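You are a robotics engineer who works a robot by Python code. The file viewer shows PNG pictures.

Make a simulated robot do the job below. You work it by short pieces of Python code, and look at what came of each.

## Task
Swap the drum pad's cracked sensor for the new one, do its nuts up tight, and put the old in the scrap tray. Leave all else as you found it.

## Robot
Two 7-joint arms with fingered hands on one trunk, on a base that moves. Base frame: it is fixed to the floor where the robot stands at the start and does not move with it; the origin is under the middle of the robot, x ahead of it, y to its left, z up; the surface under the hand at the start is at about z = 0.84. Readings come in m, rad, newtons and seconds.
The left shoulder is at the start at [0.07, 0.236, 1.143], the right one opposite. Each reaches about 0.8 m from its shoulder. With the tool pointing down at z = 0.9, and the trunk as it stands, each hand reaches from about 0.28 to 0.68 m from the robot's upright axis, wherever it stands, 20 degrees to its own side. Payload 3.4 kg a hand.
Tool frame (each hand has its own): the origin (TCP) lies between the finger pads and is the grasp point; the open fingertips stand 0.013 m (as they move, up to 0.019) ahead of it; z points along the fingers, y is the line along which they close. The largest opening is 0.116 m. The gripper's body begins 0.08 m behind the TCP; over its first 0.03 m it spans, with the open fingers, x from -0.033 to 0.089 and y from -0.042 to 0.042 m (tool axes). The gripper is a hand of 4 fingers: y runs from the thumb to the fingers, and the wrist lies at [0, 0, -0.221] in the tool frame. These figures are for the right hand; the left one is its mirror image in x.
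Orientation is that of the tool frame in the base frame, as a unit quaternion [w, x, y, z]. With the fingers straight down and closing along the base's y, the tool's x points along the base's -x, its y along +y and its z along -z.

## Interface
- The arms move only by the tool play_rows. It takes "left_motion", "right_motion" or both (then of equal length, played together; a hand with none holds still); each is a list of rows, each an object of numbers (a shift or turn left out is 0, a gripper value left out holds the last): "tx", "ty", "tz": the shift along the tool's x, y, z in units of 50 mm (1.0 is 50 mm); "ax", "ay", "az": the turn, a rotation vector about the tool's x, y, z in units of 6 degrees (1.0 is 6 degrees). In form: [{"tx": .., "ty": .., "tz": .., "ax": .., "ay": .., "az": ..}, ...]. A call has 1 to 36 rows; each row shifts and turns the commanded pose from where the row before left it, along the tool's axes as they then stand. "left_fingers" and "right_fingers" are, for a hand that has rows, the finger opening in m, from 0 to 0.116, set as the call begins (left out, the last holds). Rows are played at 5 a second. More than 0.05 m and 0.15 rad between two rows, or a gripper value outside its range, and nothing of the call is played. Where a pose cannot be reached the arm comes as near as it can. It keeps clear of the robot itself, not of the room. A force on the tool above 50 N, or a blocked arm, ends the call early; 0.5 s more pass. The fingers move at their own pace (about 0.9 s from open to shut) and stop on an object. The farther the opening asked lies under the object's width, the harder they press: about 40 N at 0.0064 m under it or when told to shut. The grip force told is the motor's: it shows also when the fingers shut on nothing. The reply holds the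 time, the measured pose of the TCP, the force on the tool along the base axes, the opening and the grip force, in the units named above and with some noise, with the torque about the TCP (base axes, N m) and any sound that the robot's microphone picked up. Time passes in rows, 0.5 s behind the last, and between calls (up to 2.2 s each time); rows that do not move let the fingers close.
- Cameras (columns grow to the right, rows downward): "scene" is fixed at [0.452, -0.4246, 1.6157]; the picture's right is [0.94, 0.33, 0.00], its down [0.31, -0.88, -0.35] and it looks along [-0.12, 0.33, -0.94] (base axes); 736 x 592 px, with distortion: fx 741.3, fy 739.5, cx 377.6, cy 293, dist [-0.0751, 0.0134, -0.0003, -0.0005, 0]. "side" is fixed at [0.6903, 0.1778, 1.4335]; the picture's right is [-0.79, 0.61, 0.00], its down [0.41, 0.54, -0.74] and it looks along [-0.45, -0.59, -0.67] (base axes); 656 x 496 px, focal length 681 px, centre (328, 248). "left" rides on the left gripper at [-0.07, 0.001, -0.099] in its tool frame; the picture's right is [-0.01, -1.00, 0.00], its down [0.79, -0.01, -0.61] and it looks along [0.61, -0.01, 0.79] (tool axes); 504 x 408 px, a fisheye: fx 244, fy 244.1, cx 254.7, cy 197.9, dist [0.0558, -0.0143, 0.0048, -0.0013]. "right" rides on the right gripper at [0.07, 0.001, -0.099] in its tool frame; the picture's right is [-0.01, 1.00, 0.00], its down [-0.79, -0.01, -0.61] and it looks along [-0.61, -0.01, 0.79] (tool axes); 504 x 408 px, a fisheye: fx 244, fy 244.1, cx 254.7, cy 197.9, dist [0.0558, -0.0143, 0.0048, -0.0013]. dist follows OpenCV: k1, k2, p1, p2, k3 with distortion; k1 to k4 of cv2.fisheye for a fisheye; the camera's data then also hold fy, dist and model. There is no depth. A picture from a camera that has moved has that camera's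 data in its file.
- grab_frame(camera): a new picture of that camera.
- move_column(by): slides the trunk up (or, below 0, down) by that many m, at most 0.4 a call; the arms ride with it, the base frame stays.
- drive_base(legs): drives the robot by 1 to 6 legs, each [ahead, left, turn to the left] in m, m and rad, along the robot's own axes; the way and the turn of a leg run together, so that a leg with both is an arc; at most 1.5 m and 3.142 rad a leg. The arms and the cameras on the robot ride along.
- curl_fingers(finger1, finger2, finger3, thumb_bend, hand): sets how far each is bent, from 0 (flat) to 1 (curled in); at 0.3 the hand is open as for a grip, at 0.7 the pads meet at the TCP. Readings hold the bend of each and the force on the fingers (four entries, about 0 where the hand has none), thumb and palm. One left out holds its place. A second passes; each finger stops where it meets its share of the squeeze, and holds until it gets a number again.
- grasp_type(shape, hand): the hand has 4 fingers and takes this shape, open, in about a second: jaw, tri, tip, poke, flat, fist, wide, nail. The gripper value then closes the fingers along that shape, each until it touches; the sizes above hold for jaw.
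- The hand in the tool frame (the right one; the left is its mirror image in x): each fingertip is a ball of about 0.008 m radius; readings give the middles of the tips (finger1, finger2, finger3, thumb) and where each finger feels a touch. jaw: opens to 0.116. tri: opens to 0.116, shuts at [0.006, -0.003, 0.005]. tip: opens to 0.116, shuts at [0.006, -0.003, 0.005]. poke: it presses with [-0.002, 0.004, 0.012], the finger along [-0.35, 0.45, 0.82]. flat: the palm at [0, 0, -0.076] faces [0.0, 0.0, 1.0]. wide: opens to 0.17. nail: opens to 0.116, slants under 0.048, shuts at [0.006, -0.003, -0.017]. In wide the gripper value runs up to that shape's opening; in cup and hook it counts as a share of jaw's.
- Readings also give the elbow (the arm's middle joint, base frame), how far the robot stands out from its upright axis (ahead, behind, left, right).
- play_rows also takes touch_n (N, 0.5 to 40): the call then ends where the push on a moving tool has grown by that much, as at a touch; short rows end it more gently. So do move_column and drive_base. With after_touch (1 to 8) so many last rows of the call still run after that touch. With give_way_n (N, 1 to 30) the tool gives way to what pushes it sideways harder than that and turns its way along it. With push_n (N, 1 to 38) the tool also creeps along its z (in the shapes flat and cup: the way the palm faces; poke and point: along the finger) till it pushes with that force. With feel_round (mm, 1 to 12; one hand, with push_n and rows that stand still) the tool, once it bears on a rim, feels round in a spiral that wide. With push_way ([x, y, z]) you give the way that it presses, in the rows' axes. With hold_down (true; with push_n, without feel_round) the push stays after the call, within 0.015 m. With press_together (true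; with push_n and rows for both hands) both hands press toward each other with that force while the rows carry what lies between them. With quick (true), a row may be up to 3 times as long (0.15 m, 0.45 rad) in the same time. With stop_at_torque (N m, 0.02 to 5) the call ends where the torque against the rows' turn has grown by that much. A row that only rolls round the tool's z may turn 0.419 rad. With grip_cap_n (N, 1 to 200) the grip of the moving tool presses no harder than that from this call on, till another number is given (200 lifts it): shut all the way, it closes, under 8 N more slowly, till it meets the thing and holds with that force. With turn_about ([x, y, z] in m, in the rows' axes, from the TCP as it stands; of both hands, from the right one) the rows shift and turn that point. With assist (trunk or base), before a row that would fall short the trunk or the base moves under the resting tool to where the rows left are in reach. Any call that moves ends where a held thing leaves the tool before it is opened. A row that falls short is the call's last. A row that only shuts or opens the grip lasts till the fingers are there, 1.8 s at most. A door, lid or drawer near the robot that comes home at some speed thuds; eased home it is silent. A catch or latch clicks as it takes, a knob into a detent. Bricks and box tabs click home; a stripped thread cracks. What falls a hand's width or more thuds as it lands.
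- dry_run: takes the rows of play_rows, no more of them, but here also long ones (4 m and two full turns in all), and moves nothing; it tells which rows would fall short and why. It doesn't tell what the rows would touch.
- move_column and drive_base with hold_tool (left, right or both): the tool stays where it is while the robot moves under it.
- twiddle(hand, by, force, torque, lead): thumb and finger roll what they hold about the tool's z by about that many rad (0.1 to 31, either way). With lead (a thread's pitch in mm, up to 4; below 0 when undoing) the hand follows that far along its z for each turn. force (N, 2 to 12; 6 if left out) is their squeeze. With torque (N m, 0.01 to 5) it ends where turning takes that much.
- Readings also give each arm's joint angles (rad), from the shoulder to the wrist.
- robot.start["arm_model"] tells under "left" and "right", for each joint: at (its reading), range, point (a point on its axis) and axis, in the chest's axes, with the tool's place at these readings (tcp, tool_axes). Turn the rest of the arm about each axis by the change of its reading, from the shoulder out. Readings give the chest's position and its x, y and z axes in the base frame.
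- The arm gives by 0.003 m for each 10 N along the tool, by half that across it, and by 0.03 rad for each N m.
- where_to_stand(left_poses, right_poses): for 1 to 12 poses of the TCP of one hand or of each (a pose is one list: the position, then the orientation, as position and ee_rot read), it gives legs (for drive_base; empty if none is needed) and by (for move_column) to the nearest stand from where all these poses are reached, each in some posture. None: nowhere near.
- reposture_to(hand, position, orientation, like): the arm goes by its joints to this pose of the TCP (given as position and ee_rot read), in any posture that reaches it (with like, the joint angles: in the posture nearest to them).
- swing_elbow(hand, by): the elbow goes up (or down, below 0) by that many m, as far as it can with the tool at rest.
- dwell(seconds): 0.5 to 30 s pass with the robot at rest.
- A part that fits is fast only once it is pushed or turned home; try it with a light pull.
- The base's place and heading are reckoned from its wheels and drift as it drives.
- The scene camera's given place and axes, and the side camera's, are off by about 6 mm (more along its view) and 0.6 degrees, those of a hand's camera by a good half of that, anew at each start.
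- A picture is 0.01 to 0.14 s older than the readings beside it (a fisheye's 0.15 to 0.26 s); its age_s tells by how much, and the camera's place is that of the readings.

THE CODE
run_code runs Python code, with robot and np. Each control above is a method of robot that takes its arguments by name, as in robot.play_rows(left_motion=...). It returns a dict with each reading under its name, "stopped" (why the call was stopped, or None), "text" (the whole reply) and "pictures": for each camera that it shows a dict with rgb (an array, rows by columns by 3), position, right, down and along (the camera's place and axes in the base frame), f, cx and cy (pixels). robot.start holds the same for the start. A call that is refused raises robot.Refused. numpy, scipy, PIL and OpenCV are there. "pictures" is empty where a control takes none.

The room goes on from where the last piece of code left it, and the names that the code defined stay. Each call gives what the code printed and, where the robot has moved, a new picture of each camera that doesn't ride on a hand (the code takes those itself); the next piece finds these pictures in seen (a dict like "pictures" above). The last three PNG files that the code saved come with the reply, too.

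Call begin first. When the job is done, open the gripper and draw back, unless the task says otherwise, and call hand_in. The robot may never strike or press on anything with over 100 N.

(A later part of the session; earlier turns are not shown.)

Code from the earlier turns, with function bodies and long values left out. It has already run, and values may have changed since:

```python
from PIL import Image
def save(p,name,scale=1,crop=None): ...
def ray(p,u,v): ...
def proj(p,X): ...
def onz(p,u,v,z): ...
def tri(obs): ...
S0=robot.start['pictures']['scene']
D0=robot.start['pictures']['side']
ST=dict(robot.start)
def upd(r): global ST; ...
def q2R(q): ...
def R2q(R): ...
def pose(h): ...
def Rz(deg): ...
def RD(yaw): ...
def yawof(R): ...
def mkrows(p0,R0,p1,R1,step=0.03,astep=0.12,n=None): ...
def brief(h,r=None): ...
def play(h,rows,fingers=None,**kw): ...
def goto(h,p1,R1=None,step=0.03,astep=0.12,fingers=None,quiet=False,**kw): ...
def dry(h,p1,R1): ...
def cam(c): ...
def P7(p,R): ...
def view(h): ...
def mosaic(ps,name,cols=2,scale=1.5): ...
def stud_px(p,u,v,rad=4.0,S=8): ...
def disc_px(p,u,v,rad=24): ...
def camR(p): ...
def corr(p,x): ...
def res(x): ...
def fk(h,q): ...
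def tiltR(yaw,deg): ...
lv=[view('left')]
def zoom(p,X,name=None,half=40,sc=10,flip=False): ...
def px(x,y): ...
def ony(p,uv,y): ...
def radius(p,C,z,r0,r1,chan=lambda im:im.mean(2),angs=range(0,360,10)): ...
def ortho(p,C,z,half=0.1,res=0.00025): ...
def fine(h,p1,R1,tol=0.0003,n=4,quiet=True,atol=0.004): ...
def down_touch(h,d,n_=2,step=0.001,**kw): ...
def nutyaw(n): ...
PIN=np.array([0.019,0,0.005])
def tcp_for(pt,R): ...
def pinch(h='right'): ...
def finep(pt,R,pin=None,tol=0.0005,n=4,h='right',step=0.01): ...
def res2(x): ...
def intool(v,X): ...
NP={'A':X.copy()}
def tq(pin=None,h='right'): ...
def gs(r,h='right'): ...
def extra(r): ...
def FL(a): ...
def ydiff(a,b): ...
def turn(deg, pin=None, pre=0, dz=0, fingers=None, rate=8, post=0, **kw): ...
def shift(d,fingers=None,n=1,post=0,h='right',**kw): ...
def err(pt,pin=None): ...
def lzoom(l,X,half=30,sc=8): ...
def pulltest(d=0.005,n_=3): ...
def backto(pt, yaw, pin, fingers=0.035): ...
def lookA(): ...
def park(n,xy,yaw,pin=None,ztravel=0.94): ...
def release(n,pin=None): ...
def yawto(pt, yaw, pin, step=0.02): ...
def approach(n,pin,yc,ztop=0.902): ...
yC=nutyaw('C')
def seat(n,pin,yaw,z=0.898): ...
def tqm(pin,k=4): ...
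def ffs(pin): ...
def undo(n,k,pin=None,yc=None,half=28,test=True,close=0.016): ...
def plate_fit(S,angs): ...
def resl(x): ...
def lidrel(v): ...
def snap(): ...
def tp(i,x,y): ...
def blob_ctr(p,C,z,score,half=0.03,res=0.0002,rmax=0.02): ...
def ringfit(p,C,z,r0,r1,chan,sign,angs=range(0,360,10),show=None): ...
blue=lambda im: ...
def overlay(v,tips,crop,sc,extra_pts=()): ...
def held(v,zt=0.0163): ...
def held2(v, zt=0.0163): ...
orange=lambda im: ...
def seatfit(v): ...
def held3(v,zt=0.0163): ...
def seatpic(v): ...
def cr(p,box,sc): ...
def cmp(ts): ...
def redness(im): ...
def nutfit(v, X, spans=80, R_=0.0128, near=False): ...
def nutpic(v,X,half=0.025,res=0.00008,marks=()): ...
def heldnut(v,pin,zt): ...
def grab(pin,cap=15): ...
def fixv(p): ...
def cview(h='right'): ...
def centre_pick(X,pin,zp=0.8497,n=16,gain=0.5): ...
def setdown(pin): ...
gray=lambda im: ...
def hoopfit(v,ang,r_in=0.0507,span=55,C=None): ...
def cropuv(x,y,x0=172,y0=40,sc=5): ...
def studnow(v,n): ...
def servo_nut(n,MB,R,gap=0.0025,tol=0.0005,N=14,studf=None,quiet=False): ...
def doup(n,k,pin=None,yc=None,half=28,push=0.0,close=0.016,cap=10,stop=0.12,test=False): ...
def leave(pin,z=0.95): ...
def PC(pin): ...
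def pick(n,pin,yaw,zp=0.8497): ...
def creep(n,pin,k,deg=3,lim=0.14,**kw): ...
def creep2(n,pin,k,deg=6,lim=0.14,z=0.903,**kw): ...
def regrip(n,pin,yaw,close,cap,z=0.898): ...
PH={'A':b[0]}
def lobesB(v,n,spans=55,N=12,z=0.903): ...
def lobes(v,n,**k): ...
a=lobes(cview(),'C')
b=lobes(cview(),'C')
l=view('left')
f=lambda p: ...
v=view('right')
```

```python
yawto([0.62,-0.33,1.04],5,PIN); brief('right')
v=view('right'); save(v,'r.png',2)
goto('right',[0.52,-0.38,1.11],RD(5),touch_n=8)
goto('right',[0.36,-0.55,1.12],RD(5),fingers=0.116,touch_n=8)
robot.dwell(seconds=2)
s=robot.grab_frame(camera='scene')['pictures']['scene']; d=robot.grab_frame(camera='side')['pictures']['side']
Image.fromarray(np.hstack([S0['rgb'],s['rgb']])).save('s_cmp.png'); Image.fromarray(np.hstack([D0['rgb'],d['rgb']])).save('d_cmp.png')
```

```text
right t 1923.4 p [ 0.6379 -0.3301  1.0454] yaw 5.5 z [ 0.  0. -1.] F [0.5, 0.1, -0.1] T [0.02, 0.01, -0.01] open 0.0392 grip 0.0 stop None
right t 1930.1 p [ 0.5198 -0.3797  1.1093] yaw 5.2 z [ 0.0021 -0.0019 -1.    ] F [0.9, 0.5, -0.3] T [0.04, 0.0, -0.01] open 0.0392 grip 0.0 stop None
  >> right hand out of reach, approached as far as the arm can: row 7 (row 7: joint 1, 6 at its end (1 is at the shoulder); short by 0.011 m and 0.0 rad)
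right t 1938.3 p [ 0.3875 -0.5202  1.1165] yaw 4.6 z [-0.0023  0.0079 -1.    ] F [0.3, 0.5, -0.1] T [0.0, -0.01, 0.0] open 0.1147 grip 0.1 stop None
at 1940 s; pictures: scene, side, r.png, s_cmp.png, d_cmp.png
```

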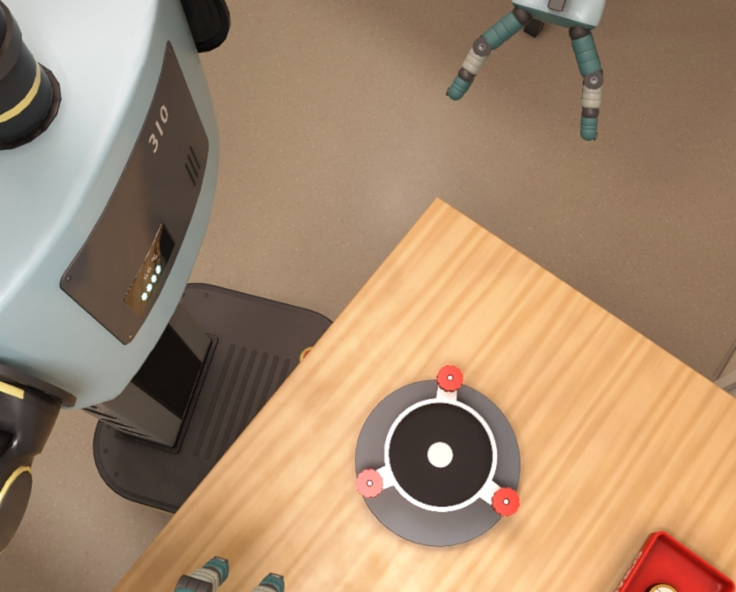

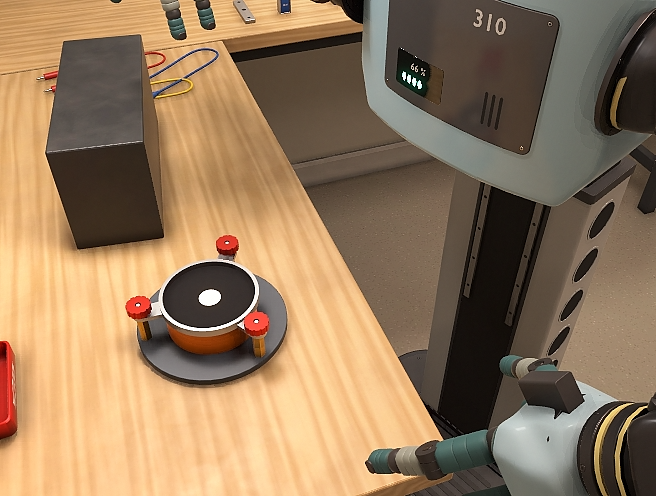

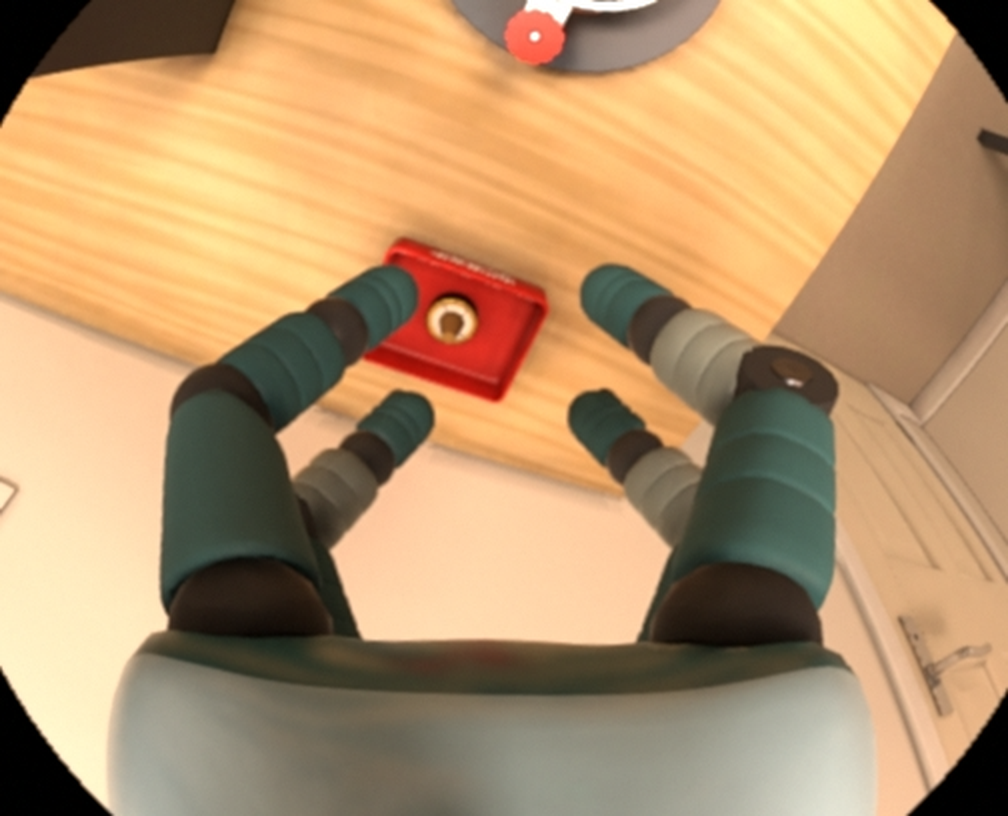

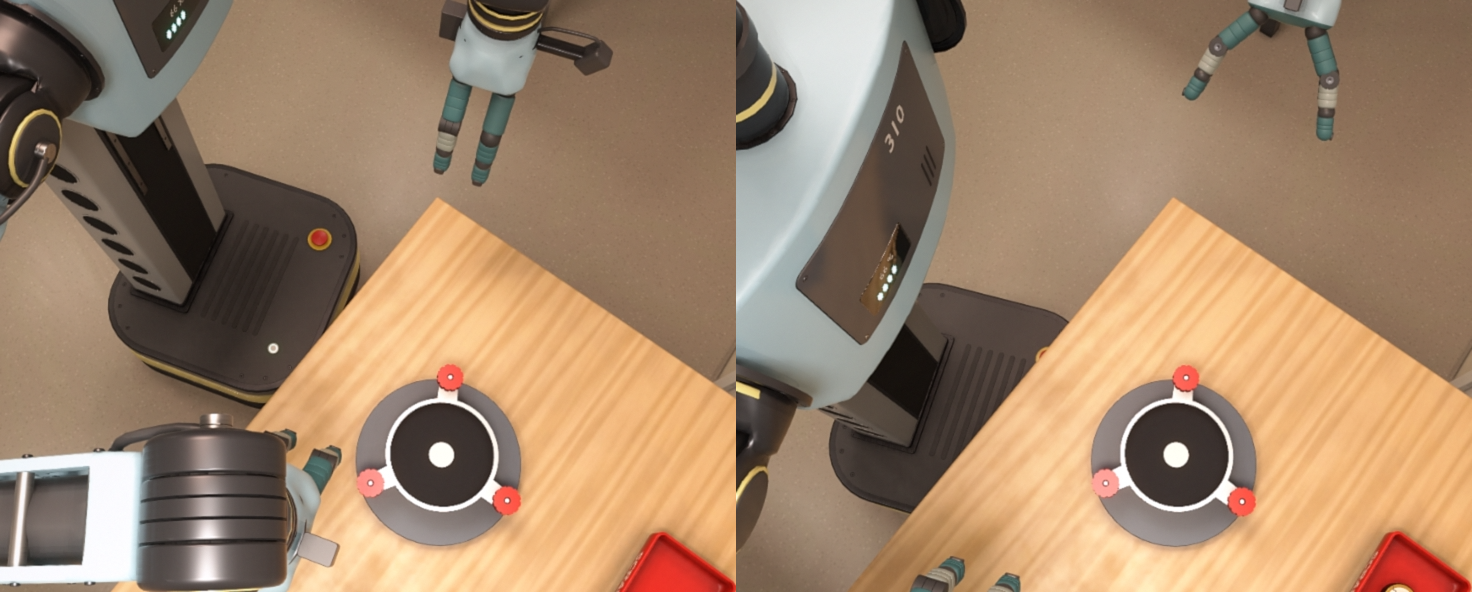

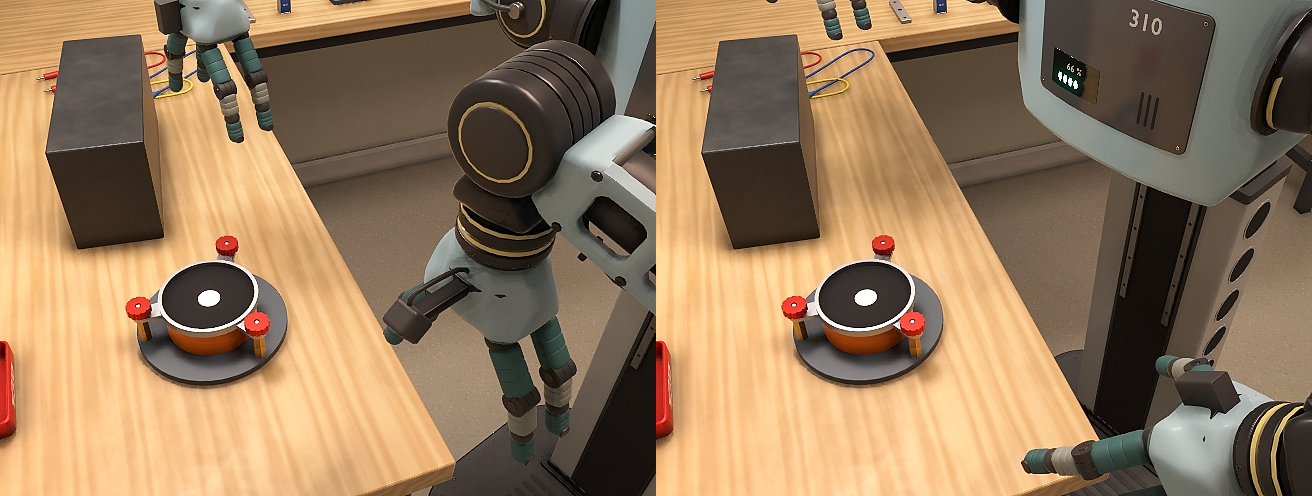

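Request:
hand_in()

```text
Handed in.
```

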